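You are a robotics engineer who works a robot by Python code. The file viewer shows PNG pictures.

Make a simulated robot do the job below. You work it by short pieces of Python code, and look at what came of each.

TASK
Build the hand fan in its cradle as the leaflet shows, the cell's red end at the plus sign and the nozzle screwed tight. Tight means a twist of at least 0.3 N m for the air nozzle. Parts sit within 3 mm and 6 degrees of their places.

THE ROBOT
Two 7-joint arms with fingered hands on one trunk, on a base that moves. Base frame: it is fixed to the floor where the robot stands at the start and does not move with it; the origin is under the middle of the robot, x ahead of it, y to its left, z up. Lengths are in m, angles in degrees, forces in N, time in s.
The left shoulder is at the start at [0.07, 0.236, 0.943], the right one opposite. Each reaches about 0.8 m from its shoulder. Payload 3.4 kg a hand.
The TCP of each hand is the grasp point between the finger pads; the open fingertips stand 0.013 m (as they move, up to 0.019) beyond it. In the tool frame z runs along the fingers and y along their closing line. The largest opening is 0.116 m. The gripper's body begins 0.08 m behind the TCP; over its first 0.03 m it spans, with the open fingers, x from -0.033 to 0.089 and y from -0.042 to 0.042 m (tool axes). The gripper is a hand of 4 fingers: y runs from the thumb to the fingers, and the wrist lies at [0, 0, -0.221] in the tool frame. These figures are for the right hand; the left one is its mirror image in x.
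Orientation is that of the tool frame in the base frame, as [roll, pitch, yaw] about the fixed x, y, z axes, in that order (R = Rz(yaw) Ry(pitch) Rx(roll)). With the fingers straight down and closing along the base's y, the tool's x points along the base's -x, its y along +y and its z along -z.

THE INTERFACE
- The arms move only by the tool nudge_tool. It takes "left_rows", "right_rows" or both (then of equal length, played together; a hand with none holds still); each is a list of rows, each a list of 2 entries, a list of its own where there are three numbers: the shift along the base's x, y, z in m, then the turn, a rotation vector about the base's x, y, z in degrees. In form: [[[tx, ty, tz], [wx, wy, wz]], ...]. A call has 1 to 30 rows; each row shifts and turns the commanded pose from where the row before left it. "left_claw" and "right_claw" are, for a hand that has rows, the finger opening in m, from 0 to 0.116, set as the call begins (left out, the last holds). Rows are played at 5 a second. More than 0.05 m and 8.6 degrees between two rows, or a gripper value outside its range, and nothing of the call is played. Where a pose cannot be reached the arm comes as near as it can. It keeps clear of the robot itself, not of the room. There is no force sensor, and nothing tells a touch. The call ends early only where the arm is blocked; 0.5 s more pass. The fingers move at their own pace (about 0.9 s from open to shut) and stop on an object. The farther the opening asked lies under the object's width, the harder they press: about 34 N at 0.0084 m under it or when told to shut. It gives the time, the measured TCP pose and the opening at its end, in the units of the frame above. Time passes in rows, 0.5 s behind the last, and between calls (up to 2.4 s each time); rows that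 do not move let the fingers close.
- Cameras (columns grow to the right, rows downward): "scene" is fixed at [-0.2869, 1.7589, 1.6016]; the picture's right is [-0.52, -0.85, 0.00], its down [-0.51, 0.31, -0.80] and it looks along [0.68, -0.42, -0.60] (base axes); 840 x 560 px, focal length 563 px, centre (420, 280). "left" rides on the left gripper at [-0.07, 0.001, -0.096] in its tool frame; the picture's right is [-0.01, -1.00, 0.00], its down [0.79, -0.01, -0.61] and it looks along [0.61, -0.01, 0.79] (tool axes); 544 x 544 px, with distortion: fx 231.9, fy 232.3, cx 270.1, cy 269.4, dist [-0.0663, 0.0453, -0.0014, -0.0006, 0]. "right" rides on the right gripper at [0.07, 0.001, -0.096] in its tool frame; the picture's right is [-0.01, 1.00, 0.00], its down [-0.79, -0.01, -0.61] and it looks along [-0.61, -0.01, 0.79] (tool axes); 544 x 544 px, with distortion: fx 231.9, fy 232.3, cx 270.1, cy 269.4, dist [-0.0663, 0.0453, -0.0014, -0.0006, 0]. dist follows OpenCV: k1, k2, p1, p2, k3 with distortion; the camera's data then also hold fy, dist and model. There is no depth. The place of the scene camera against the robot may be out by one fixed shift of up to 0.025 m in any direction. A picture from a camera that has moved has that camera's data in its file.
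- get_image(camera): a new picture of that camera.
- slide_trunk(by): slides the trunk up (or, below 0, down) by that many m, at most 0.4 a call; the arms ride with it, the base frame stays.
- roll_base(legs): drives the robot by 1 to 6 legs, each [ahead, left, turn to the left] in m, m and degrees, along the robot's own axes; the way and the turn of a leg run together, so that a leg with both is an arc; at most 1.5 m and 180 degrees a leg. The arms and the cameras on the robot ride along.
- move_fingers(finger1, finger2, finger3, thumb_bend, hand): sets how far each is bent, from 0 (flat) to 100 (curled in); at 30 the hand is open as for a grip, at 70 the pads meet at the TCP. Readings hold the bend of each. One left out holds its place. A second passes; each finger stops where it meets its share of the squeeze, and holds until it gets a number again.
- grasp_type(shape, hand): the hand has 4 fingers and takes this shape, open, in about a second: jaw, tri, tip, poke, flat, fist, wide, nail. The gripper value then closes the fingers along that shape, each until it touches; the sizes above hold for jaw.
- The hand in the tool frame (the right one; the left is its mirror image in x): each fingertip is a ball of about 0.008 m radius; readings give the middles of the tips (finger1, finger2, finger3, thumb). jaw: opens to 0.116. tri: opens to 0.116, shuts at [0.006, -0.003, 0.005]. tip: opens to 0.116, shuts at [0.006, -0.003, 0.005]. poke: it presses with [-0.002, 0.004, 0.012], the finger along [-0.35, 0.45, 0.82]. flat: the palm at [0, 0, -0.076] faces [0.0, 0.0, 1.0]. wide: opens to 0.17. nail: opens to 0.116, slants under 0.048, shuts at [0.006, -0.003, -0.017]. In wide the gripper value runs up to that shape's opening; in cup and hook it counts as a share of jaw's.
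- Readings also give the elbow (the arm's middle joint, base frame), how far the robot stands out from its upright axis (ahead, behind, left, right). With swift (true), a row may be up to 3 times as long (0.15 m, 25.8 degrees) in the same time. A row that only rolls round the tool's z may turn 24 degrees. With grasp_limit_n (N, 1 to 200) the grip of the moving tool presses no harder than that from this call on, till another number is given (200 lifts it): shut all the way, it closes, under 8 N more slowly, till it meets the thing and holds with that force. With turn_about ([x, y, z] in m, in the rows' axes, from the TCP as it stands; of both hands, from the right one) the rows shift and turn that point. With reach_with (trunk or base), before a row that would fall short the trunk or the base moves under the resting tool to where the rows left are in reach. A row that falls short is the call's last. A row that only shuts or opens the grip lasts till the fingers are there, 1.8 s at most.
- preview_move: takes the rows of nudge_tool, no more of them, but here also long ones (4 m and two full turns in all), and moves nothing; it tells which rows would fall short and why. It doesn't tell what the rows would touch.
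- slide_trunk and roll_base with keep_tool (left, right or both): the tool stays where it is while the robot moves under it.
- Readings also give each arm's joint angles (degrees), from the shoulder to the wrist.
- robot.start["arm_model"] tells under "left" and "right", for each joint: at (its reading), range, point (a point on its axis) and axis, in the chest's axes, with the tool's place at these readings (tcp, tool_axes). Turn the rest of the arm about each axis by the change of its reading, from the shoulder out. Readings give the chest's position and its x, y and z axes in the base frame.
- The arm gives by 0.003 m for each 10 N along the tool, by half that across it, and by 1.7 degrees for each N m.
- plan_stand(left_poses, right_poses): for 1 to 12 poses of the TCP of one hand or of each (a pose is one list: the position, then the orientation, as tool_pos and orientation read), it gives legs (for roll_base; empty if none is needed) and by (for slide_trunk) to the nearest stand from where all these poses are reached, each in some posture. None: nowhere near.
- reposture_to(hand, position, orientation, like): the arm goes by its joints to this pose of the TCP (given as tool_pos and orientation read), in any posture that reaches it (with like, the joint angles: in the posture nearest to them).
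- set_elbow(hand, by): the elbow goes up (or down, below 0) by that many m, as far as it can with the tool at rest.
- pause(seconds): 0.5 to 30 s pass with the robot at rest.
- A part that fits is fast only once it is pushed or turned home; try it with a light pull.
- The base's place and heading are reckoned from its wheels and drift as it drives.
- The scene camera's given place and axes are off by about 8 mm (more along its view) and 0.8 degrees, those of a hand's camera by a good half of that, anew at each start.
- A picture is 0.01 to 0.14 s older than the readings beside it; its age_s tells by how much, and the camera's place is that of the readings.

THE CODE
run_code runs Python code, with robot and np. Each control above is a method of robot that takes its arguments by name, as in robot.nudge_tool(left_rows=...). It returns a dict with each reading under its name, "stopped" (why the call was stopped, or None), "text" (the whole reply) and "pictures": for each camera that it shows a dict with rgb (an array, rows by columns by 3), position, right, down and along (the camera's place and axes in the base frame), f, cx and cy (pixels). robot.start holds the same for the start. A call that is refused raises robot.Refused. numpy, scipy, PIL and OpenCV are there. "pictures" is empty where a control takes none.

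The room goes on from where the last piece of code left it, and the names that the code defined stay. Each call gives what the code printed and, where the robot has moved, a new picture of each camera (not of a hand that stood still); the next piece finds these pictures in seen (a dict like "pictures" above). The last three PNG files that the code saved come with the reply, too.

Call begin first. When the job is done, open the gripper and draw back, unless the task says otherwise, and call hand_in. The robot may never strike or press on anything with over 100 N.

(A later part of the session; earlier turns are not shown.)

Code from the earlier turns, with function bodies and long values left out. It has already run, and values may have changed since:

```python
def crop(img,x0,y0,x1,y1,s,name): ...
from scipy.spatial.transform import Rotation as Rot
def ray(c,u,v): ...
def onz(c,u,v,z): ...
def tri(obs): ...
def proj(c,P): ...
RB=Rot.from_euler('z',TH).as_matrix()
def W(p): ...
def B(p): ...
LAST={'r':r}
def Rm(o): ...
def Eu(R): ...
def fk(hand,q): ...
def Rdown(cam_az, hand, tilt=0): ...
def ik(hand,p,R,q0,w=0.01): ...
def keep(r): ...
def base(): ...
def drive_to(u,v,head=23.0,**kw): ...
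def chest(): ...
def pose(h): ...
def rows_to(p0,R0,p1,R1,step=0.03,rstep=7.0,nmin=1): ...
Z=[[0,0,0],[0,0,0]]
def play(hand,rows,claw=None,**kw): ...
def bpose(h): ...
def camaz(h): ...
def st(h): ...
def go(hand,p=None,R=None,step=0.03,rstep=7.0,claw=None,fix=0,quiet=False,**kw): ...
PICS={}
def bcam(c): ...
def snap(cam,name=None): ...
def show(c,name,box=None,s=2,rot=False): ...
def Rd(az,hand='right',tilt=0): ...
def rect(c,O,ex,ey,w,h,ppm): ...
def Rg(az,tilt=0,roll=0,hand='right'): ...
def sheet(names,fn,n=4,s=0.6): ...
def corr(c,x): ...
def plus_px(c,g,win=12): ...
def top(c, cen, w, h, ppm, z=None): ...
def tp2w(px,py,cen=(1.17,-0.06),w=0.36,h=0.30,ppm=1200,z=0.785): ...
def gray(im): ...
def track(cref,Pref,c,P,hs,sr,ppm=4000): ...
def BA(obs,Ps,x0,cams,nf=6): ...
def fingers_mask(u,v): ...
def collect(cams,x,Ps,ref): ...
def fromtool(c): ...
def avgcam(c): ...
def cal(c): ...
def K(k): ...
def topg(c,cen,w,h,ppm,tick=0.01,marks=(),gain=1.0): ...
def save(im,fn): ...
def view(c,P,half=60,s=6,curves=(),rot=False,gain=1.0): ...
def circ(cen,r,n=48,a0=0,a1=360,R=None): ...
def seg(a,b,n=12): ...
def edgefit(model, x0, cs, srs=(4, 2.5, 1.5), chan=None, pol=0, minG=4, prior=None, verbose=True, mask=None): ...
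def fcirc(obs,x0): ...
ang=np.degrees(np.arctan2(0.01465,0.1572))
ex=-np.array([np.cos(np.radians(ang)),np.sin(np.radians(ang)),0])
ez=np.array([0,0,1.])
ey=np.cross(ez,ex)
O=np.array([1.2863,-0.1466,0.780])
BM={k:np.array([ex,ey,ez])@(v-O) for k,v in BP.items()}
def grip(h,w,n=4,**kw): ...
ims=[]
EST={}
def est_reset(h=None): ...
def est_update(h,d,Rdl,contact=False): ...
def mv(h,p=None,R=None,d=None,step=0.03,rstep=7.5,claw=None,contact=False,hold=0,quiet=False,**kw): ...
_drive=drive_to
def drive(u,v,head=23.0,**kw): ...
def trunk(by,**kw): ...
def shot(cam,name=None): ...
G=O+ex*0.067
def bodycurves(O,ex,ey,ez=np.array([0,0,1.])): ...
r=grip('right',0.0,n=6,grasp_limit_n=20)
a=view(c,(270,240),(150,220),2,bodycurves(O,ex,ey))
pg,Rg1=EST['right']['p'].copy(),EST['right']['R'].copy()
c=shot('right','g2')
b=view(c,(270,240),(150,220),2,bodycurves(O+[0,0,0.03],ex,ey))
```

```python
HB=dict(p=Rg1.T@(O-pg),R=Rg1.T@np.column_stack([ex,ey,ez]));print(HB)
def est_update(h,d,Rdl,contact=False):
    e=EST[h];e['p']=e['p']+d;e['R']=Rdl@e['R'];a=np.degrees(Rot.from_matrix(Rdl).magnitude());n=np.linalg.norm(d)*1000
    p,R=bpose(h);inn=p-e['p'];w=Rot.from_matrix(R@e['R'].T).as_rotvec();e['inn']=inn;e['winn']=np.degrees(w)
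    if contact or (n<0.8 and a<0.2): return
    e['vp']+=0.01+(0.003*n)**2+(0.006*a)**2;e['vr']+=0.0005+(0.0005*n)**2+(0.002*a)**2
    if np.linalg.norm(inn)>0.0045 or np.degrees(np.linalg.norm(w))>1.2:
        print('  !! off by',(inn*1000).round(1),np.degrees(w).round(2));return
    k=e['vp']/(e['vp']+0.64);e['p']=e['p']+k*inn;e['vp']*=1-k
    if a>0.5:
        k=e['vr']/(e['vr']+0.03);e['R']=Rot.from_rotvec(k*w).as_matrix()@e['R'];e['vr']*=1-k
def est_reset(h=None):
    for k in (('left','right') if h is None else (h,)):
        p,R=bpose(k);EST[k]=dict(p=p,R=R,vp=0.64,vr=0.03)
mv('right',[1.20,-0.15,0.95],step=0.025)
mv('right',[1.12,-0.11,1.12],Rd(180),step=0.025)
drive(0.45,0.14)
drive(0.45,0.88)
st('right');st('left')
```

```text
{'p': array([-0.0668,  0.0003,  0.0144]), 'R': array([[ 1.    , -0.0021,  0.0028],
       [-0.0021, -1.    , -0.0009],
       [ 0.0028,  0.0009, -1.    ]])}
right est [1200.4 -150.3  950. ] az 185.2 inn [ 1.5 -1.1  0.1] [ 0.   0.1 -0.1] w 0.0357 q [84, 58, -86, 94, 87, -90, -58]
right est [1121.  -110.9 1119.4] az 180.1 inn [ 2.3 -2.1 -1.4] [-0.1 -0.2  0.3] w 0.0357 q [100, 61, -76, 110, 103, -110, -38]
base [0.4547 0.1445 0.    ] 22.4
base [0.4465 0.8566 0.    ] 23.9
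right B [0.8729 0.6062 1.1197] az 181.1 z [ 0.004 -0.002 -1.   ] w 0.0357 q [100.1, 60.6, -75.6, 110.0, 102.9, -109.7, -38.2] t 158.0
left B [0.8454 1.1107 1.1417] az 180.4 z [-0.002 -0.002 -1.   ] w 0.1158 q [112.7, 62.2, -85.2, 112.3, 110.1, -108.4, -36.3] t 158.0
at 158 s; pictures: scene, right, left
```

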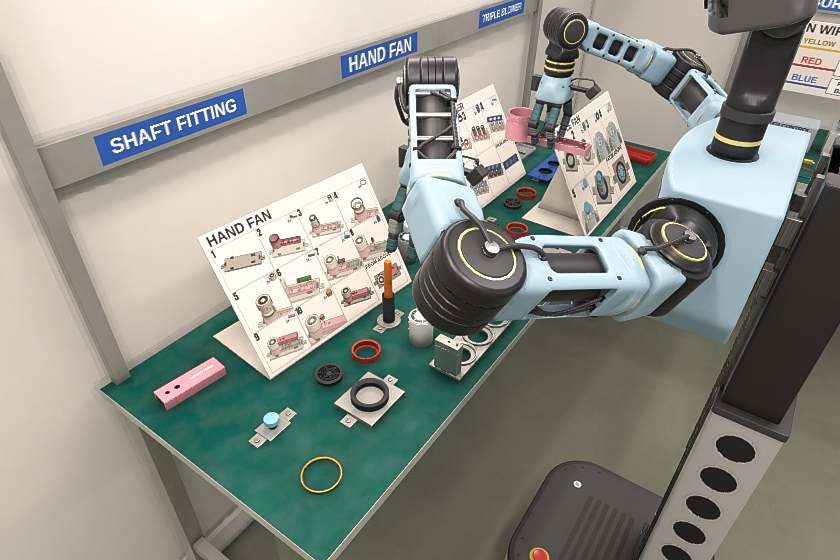

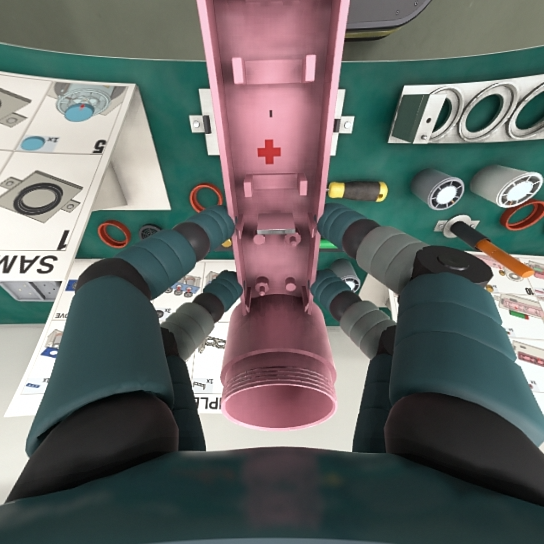

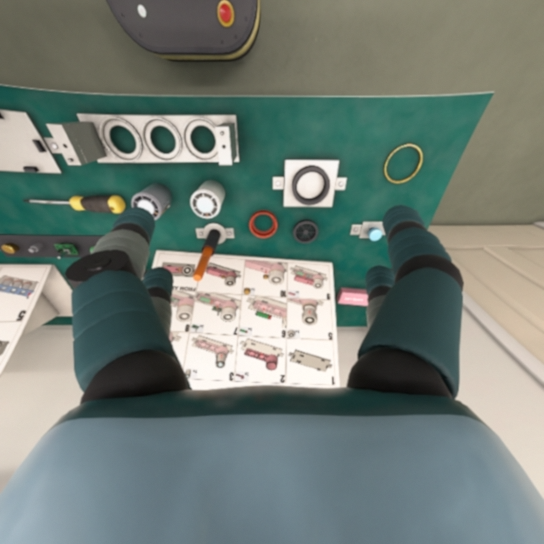

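```python
mv('right',[0.86,0.66,1.08],Rd(225))
mv('right',[0.86,0.66,1.02],Rd(270))
mv('right',[0.95,0.66,0.92],hold=2);c1=shot('right','cr1')
mv('right',[0.76,0.65,0.92],hold=2);c2=shot('right','cr2')
save(np.hstack([topg(c,[0.855,0.61,0.784],0.30,0.14,2400) for c in (c1,c2)]),'a.png')
save(np.hstack([c1['rgb'],c2['rgb']]),'b.png')
```

```text
right est [ 859.1  660.7 1079.5] az 224.9 inn [-1.6  1.3 -1. ] [ 0.   0.1 -0.2] w 0.0357 q [93, 55, -74, 116, 100, -105, -72]
right est [ 859.4  660.8 1019.3] az 270.0 inn [-1.4  1.8 -1.6] [-0.   0.   0.1] w 0.0357 q [85, 57, -77, 119, 92, -99, -118]
right est [949.6 660.1 920. ] az 270.0 inn [-1.   0.3  0. ] [-0.   0.1 -0. ] w 0.0357 q [76, 46, -82, 95, 80, -89, -131]
right est [759.4 651.1 920.7] az 270.0 inn [-1.2  2.3  1.5] [ 0.  -0.1 -0. ] w 0.0357 q [71, 71, -83, 142, 77, -88, -109]
at 165 s; pictures: scene, right, a.png, b.png
```

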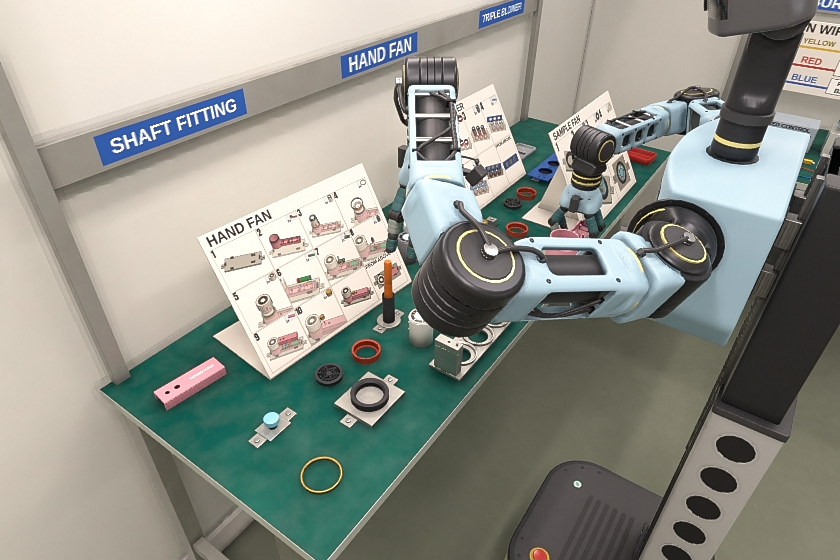

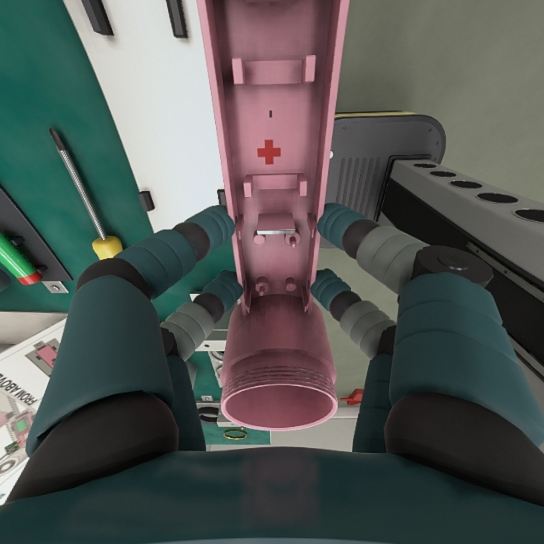

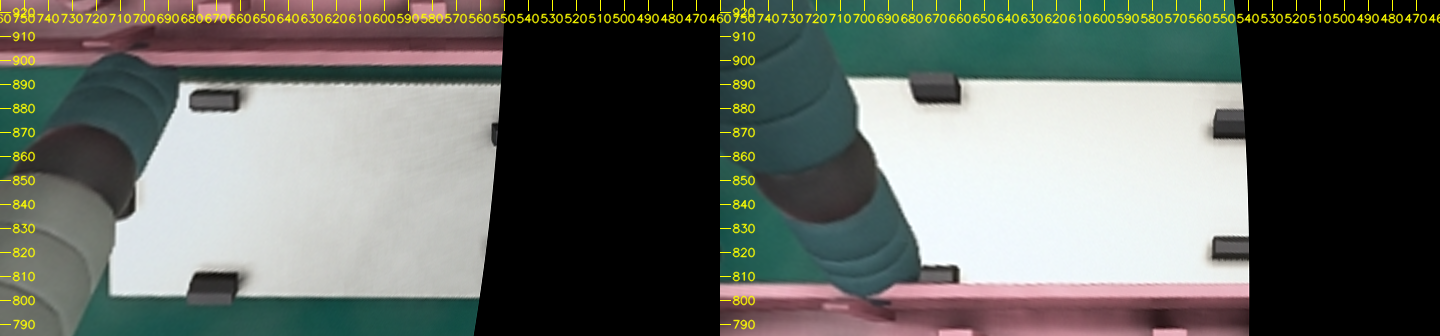

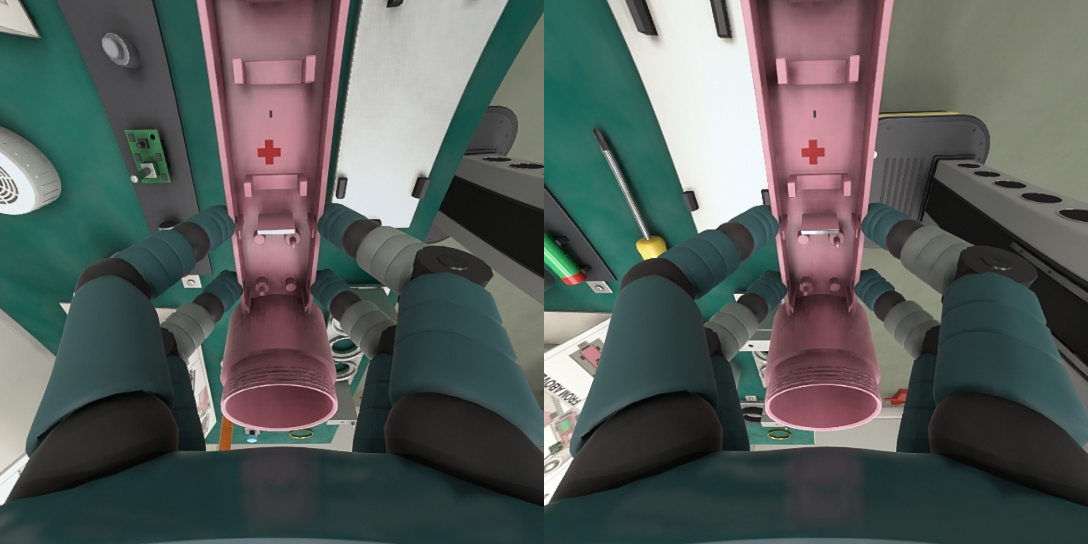

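```python
mv('right',[0.88,0.64,0.93])
mv('right',[0.88,0.61,0.92],Rd(180),hold=2);c3=shot('right','cr3')
mv('right',[0.88,0.595,0.86],Rd(180),hold=2);c4=shot('right','cr4')
mv('right',[0.88,0.62,0.90],Rd(215),hold=2);c5=shot('right','cr5')
save(np.vstack([topg(c,[0.847,0.605,0.784],0.27,0.11,4500) for c in (c3,c4,c5)]),'a.png')
```

```text
right est [880.4 639.8 930.3] az 270.0 inn [ 1.  -0.5  0.7] [-0.   0.1 -0. ] w 0.0357 q [74, 58, -80, 114, 81, -90, -125]
right est [881. 610. 920.] az 180.1 inn [2.2 0.1 0.1] [-0.1  0.1  0.2] w 0.0357 q [72, 63, -80, 113, 80, -88, -40]
right est [880.  595.3 859.2] az 180.0 inn [-0.   0.8 -2.4] [ 0.1 -0.  -0.2] w 0.0357 q [66, 63, -82, 110, 75, -80, -42]
right est [880.4 619.9 900. ] az 214.9 inn [ 1.3 -0.4  0.1] [ 0.   0.1 -0.2] w 0.0351 q [70, 61, -81, 113, 78, -86, -73]
at 173 s; pictures: scene, right, a.png
```

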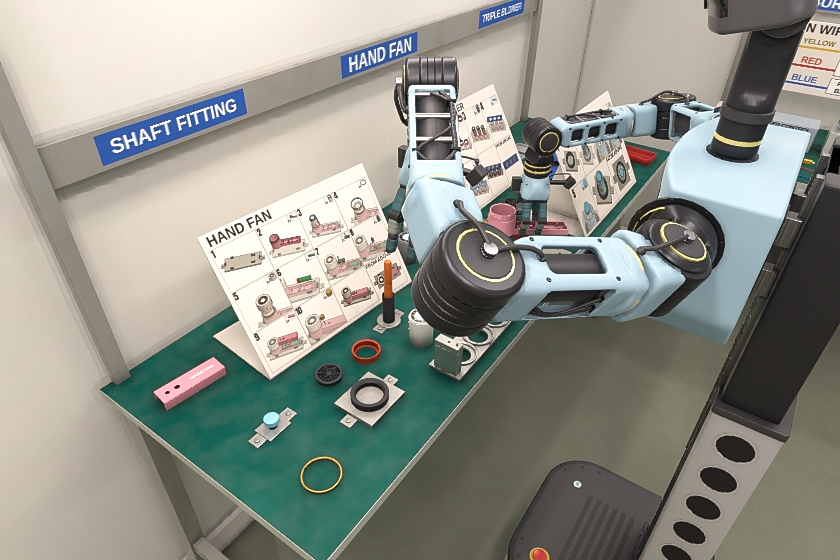

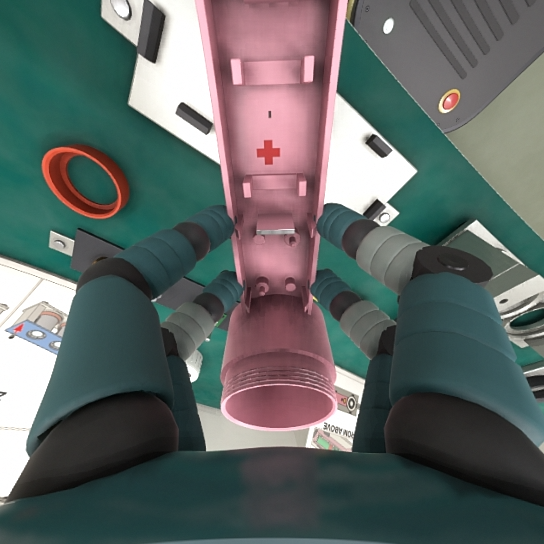

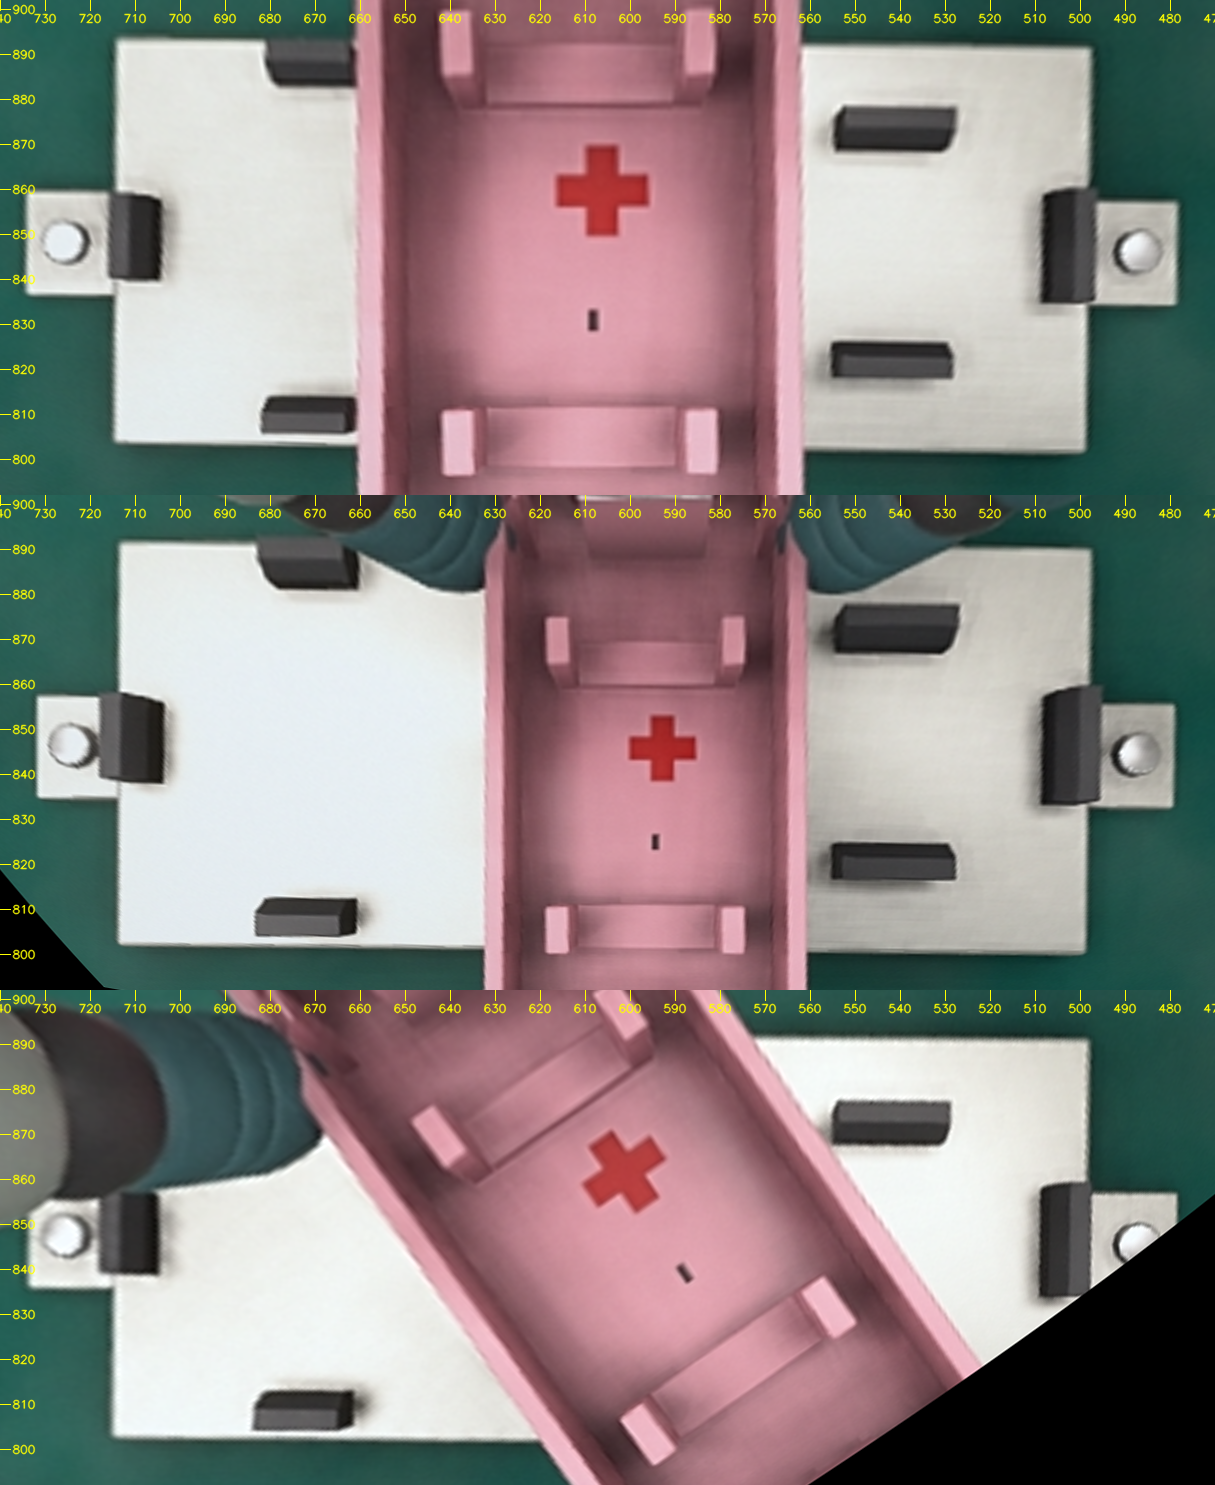

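```python
def Rz(a): return Rot.from_euler('z',a,degrees=True).as_matrix()
def plate(x,L=None,Wd=None):
    cu,cv,z,yaw=x[:4];L=x[4] if L is None else L;Wd=x[5] if Wd is None else Wd
    R=Rz(np.degrees(yaw));T=lambda q:np.array([cu,cv,z])+q@R.T
    a,b=Wd/2,L/2
    return [T(seg([a,-b,0],[a,b*0.45,0],40)),T(seg([-a,-b,0],[-a,b*0.45,0],40)),T(seg([a,b,0],[0.014,b,0],8)),T(seg([-a,b,0],[-0.014,b,0],8)),T(seg([a,-b,0],[0.016,-b,0],8)),T(seg([-a,-b,0],[-0.016,-b,0],8)),T(seg([a,b*0.72,0],[a,b,0],8)),T(seg([-a,b*0.72,0],[-a,b,0],8))]
def whitemask(c,q):
    im=c['rgb'].astype(int);ok=[]
    for u,v in np.round(q).astype(int):
        if not(4<u<im.shape[1]-5 and 4<v<im.shape[0]-5): ok.append(False);continue
        p=im[v-3:v+4,u-3:u+4].reshape(-1,3)
        ok.append((p.min(1).max()>140) and ((p[:,0]-p[:,1]).max()<14) and ((p[:,1]-p[:,0]).max()>25))
    return np.array(ok)
cs=[c1,c2,c3,c4,c5]
xp=edgefit(lambda x,i:plate(x),[0.8468,0.6064,0.785,-0.007,0.216,0.09],cs,srs=(3,2,1.5),chan=[1,0,0],minG=20,mask=whitemask)
print(np.degrees(xp[3]))
save(np.vstack([topg(c,[0.847,0.605,xp[2]],0.27,0.11,4500,marks=np.vstack(plate(xp))[::3]) for c in (c3,c4,c1)]),'a.png')
```

```text
fit [ 0.8466  0.6064  0.785  -0.005   0.2151  0.089 ] n 222 mad 0.27
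-0.2878478202931484
at 173 s; pictures: a.png
```

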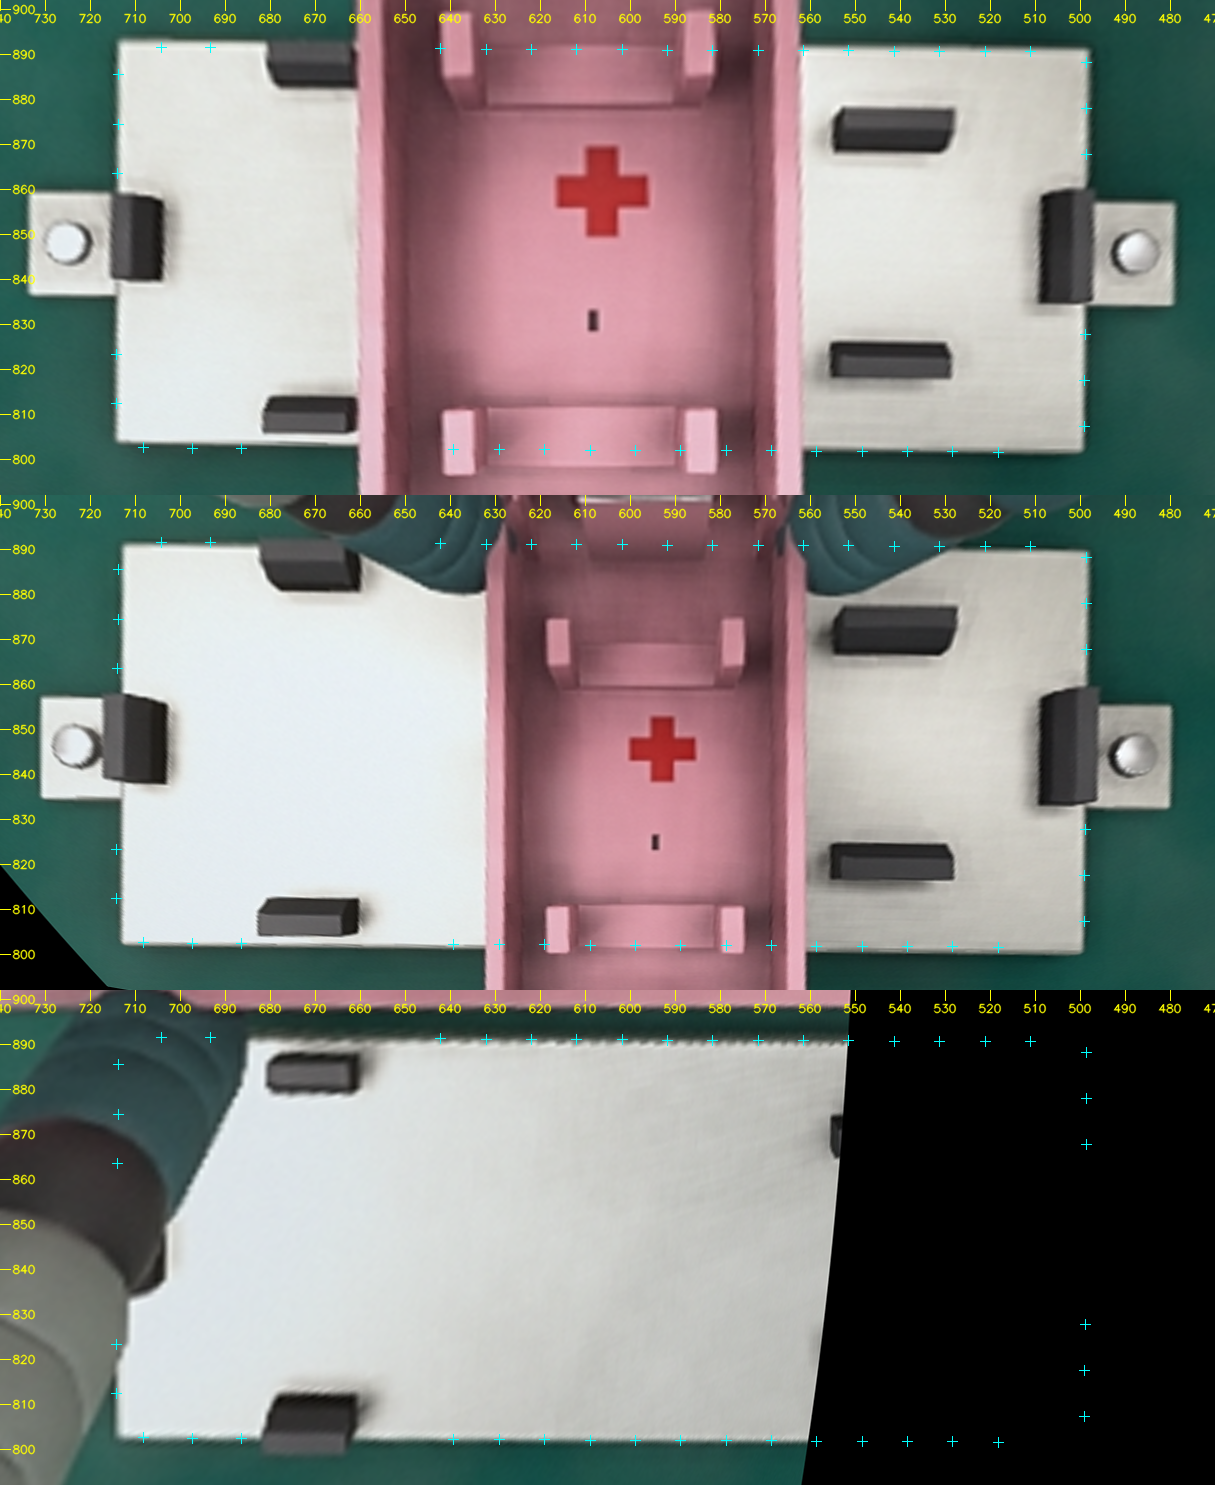

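```python
def frame(yawdeg):  # body frame: x from head to tail
    return Rz(-90+yawdeg)
def tool_for(Oo,Ro,H):
    Rt=Ro@H['R'].T;return Oo-Rt@H['p'],Rt
Oc=np.array([0.8470,0.6697,0.7855]);Rc=frame(-0.4)
pt,Rt=tool_for(Oc,Rc,HB);print(pt)
mv('right',pt+[0,0,0.09],Rt)
mv('right',pt+[0,0,0.045],Rt,hold=1);c6=shot('right','cr6')
mv('right',pt+[0,0,0.02],Rt,step=0.01,hold=1);c7=shot('right','cr7')
save(np.vstack([topg(c,[0.847,0.605,xp[2]],0.27,0.11,4500,marks=np.vstack(plate(xp))[::3]) for c in (c6,c7)]),'a.png')
```

```text
[0.8467 0.603  0.8001]
right est [847.  602.1 890.6] az 269.4 inn [ 0.9 -2.5  1.4] [ 0.2  0.2 -0.2] w 0.0351 q [70, 69, -84, 120, 78, -83, -127]
right est [846.7 602.7 844.8] az 269.5 inn [-0.  -0.8 -0.9] [ 0.1 -0.1  0.1] w 0.0351 q [66, 66, -87, 117, 72, -78, -126]
right est [846.7 603.  820.4] az 269.5 inn [-0.1 -0.   1.1] [ 0.1 -0.1  0.1] w 0.0351 q [67, 65, -92, 115, 71, -74, -126]
at 177 s; pictures: scene, right, a.png
```

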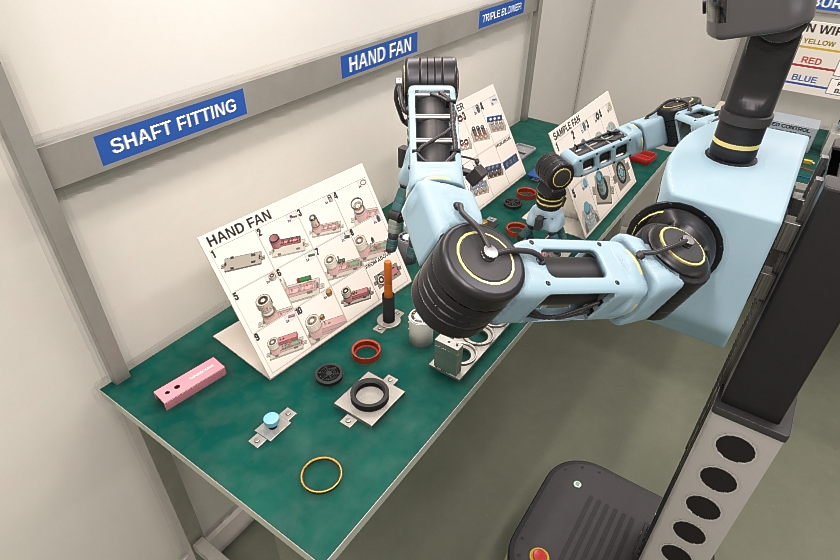

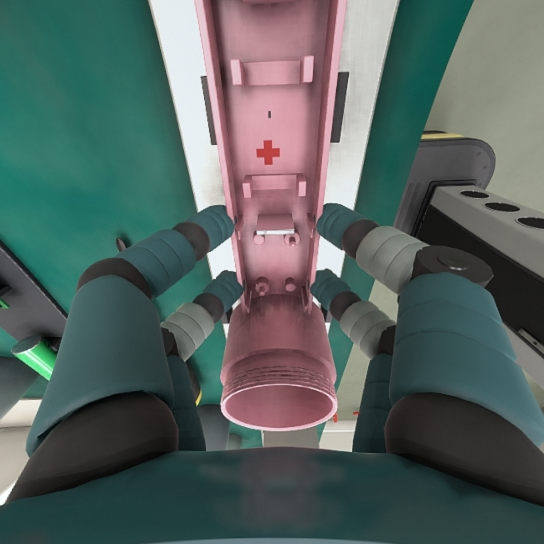

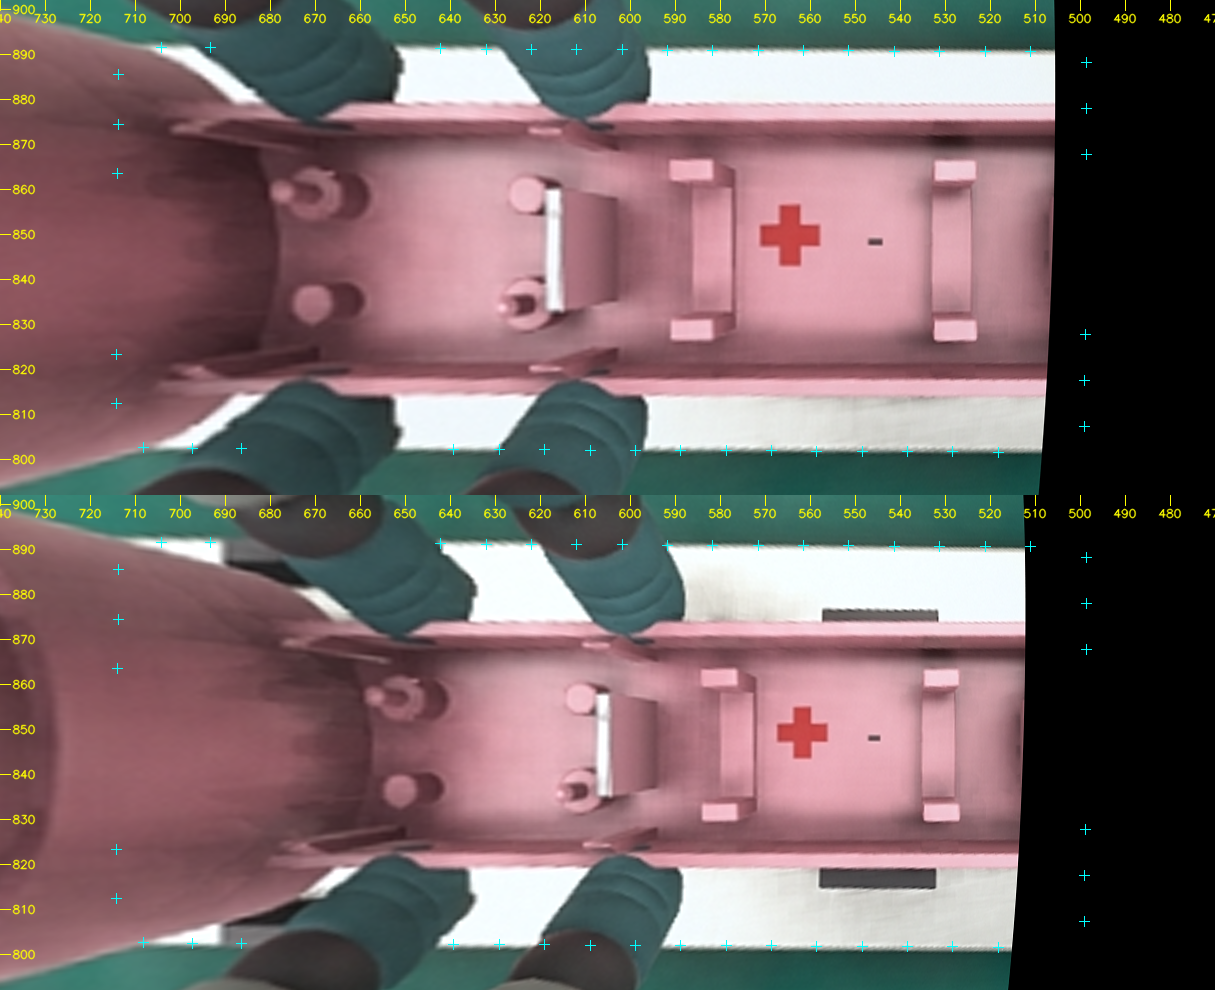

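```python
pt2=EST['right']['p']+[-0.0005,0,0];pt2[2]=pt[2]
ims=[]
for dz in (0.008,0.003,0.0):
    mv('right',pt2+[0,0,dz],step=0.003,hold=1,contact=dz<0.005);c=shot('right');ims.append(view(c,(274,230),(110,220),2))
    print(plus_px(c,(268,152),16))
save(np.hstack(ims),'a.png')
```

```text
right est [846.3 602.8 808.2] az 269.5 inn [ 0.5 -1.   0.3] [ 0.1 -0.1  0.1] w 0.0351 q [66, 64, -93, 114, 70, -72, -126]
[267.7624 152.2134]
right est [846.2 603.  803.1] az 269.5 inn [-0.9 -0.1 -0.1] [ 0.1 -0.1  0.1] w 0.0351 q [65, 64, -93, 114, 69, -72, -126]
[267.7031 152.1149]
right est [846.2 603.  800.1] az 269.5 inn [0.6 1.2 2.3] [ 0.2 -0.1  0.1] w 0.0351 q [65, 64, -93, 113, 69, -72, -126]
[267.581  152.0939]
at 180 s; pictures: scene, right, a.png
```

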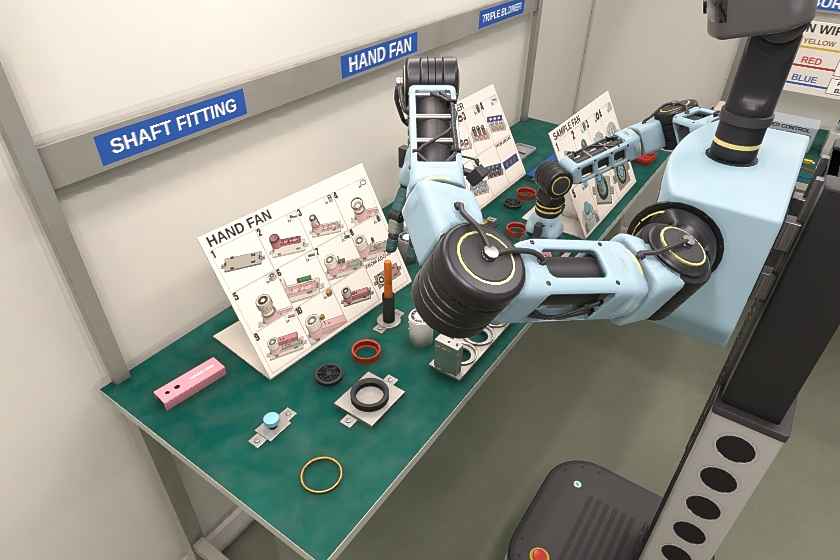

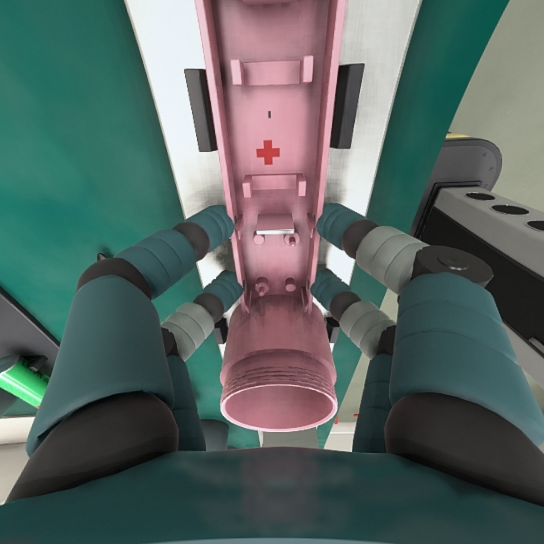

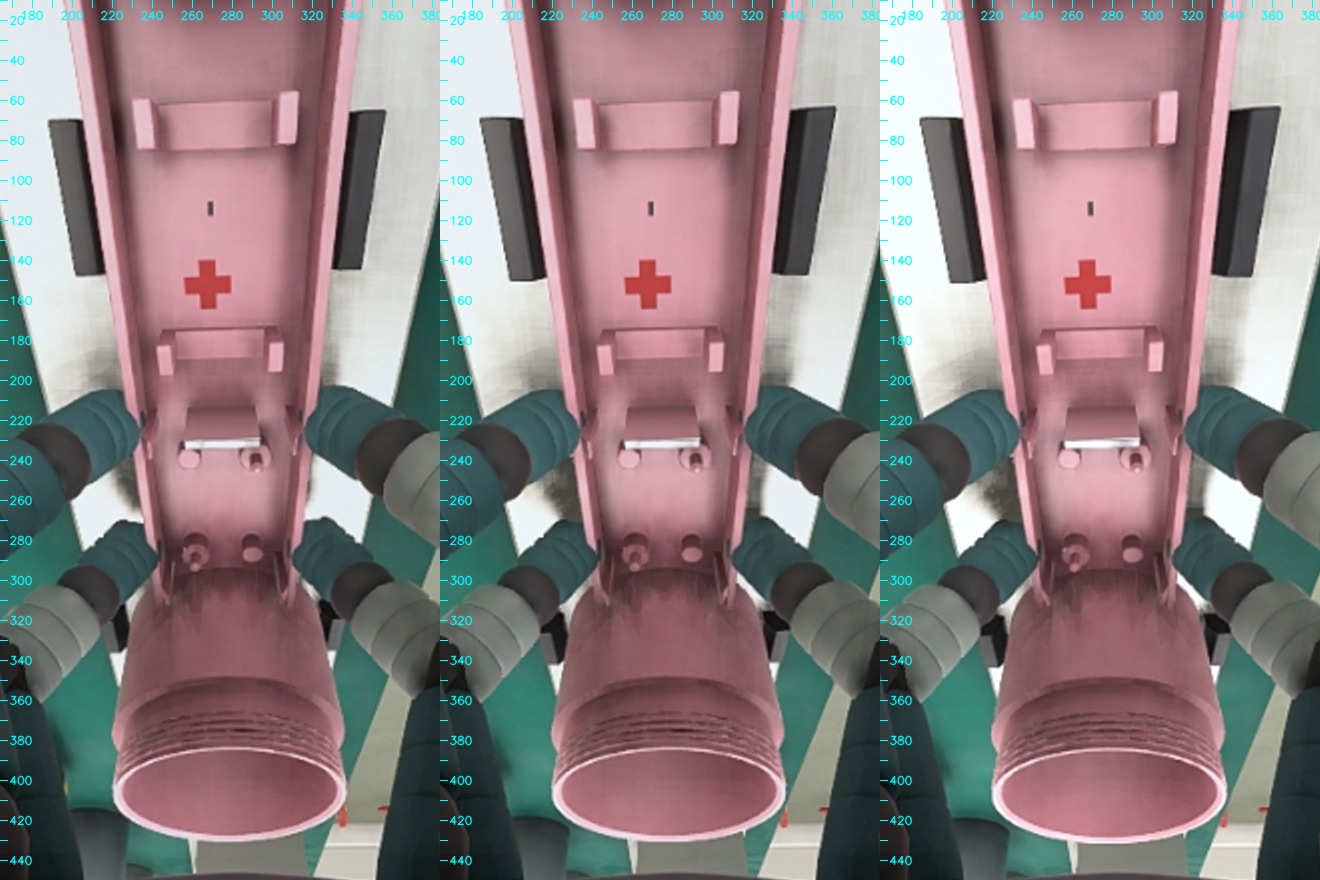

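```python
mv('right',d=[0,0,-0.001],hold=1,contact=True)
grip('right',0.058,n=5)
mv('right',d=[0,0,0.06],step=0.015)
mv('right',[0.847,0.60,0.90],claw=0.116,hold=3);c1=shot('right','b1')
mv('right',[0.87,0.62,0.89],Rd(180),hold=2);c2=shot('right','b2')
mv('right',[0.85,0.66,0.90],Rd(110),hold=2);c3=shot('right','b3')
def bodymodel(x):
    R=frame(np.degrees(x[3]));return bodycurves(x[:3],R[:,0],R[:,1])
xb=edgefit(lambda x,i:bodymodel(x),[*Oc,-0.007],[c1,c2,c3],srs=(2,1.5),chan=[1,0,0],minG=8)
print(np.degrees(xb[3]))
save(view(c2,[0.847,0.606,0.79],(200,100),3,bodymodel(xb),rot=True),'a.png')
save(np.hstack([view(c,[0.847,0.63,0.80],(110,150),3,bodymodel(xb)) for c in (c1,c3)]),'b.png')
```

```text
right est [846.2 603.  799.1] az 269.5 inn [0.6 1.4 3.2] [ 0.2 -0.2  0.2] w 0.0351 q [65, 64, -93, 113, 69, -72, -126]
right est [845.7 602.8 859.4] az 269.5 inn [-2.2 -0.9  1.5] [ 0.1 -0.   0. ] w 0.0581 q [70, 68, -88, 119, 75, -79, -126]
right est [846.7 600.1 900. ] az 269.5 inn [-1.3  0.5 -0.2] [ 0.1 -0.   0. ] w 0.1157 q [73, 69, -85, 122, 79, -84, -126]
right est [870.5 620.1 890.3] az 180.1 inn [1.2 0.2 0.7] [-0.3  0.1  0.1] w 0.1157 q [68, 62, -80, 115, 76, -86, -37]
right est [849.6 659.7 899.9] az 109.9 inn [-0.9 -0.8 -0.2] [-0.2 -0.3 -0.1] w 0.1157 q [68, 58, -79, 120, 75, -89, 42]
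fit [ 0.8464  0.6691  0.7881 -0.0106] n 187 mad 0.22
-0.6060195598527277
at 191 s; pictures: scene, right, a.png, b.png
```

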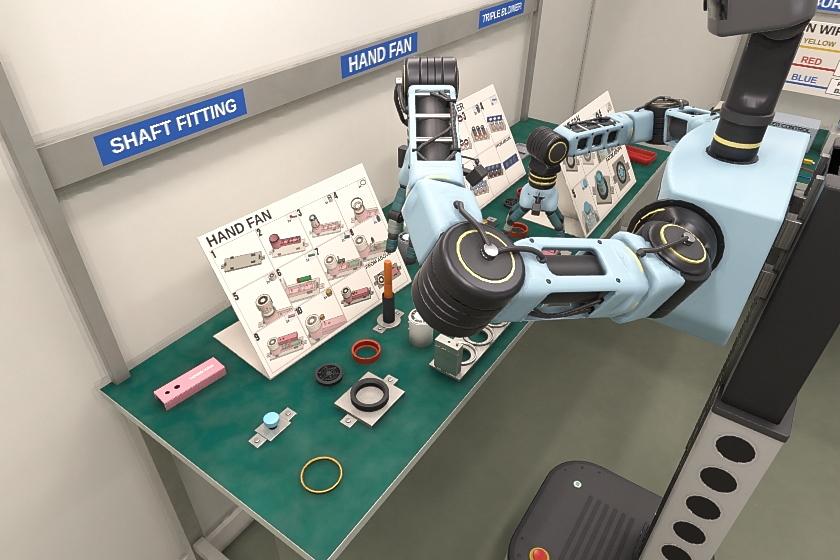

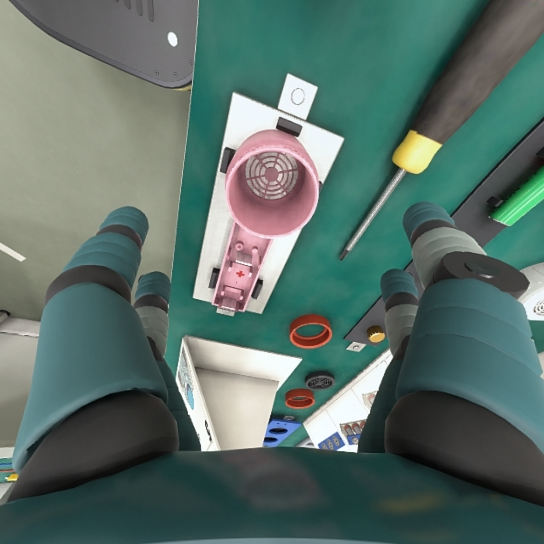

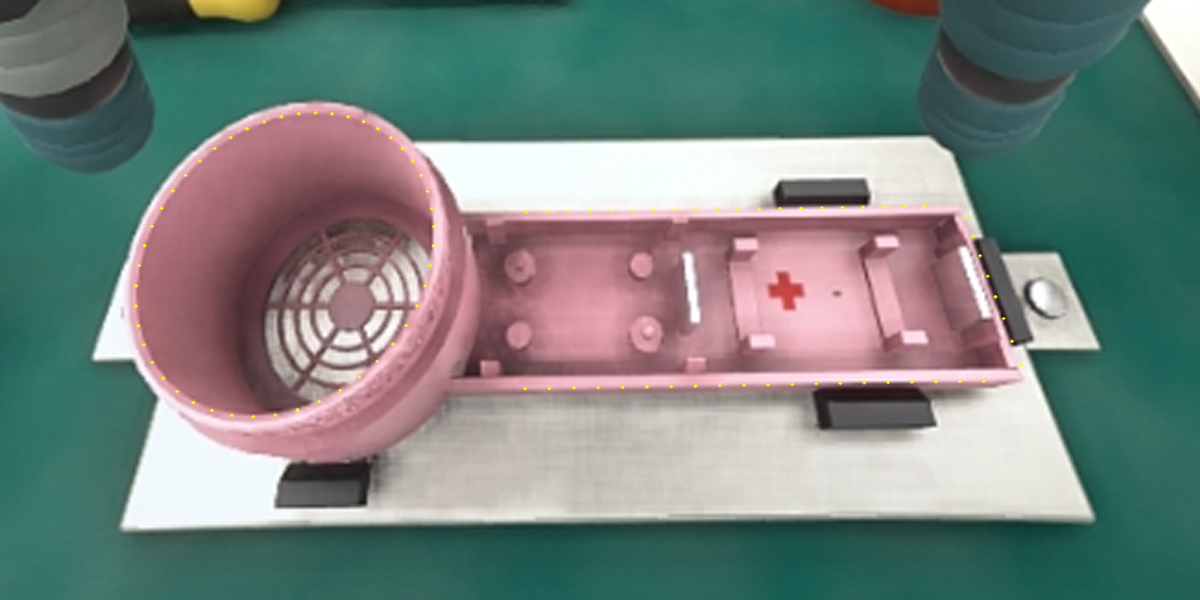

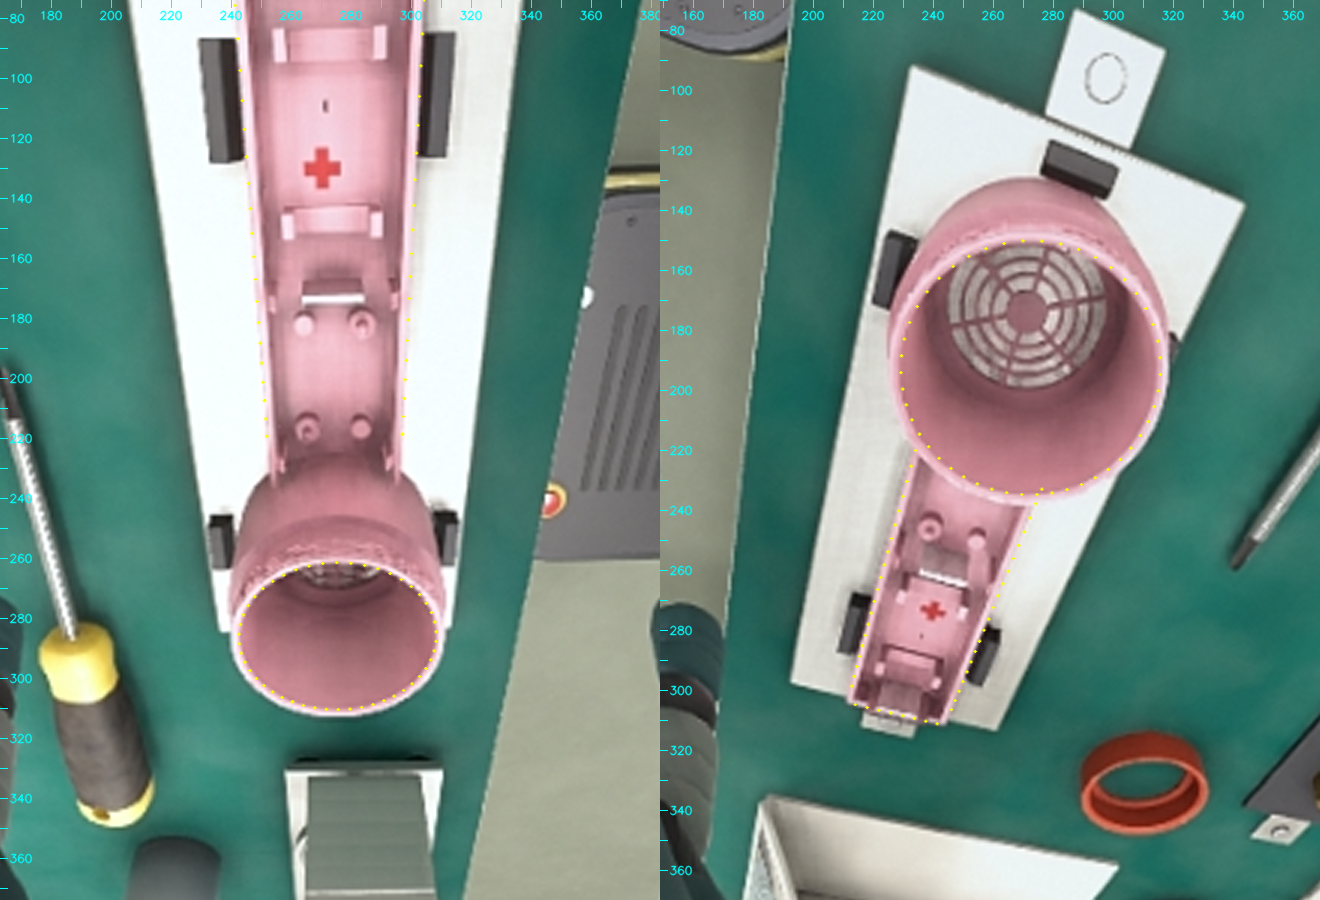

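```python
def body6(x):
    R=Rot.from_rotvec([x[4],x[5],0]).as_matrix()@frame(np.degrees(x[3]));return bodycurves(x[:3],R[:,0],R[:,1],R[:,2])
x6=edgefit(lambda x,i:body6(x),[*xb,0,0],[c1,c2,c3],srs=(2,1.5),chan=[1,0,0],minG=8);print(np.degrees(x6[3:]))
xp2=edgefit(lambda x,i:plate(x),xp,[c1,c2,c3],srs=(3,2,1.5),chan=[1,0,0],minG=20,mask=whitemask)
print(tri([(c,*plus_px(c,proj(c,xb[:3]+frame(-0.6)@BM['plus'])[0])) for c in (c1,c2,c3)]))
mv('right',[0.88,0.72,0.99],Rd(180))
mv('left',[0.80,1.22,1.14])
mv('right',[0.93,0.93,1.0],Rd(200),hold=2);m1=shot('right','m1')
save(view(m1,[0.935,1.0,0.82],80,6),'a.png')
```

```text
fit [ 0.846   0.6692  0.7884 -0.0076  0.0049  0.0051] n 189 mad 0.28
[-0.4341  0.2789  0.2928]
fit [ 0.8464  0.6057  0.7871 -0.0099  0.2132  0.0886] n 328 mad 0.25
(array([0.8473, 0.5578, 0.7906]), [0.0002013963110020694, 0.00033789225722623934, 0.00041670463759010365])
right est [879.7 720.6 990.6] az 180.1 inn [-0.5  1.3  1.3] [-0.1 -0.2  0.1] w 0.1157 q [80, 44, -76, 112, 86, -99, -23]
left est [ 800.5 1220.6 1139.9] az 180.4 inn [ 1.   1.  -0.2] [-0.1 -0.   0. ] w 0.1158 q [112, 83, -81, 117, 107, -116, -52]
right est [ 930.8  929.3 1000.4] az 199.9 inn [ 1.5 -1.3  0.8] [-0.3  0.2 -0.2] w 0.1157 q [86, -1, -79, 67, 82, -99, -42]
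at 197 s; pictures: scene, right, left, a.png
```

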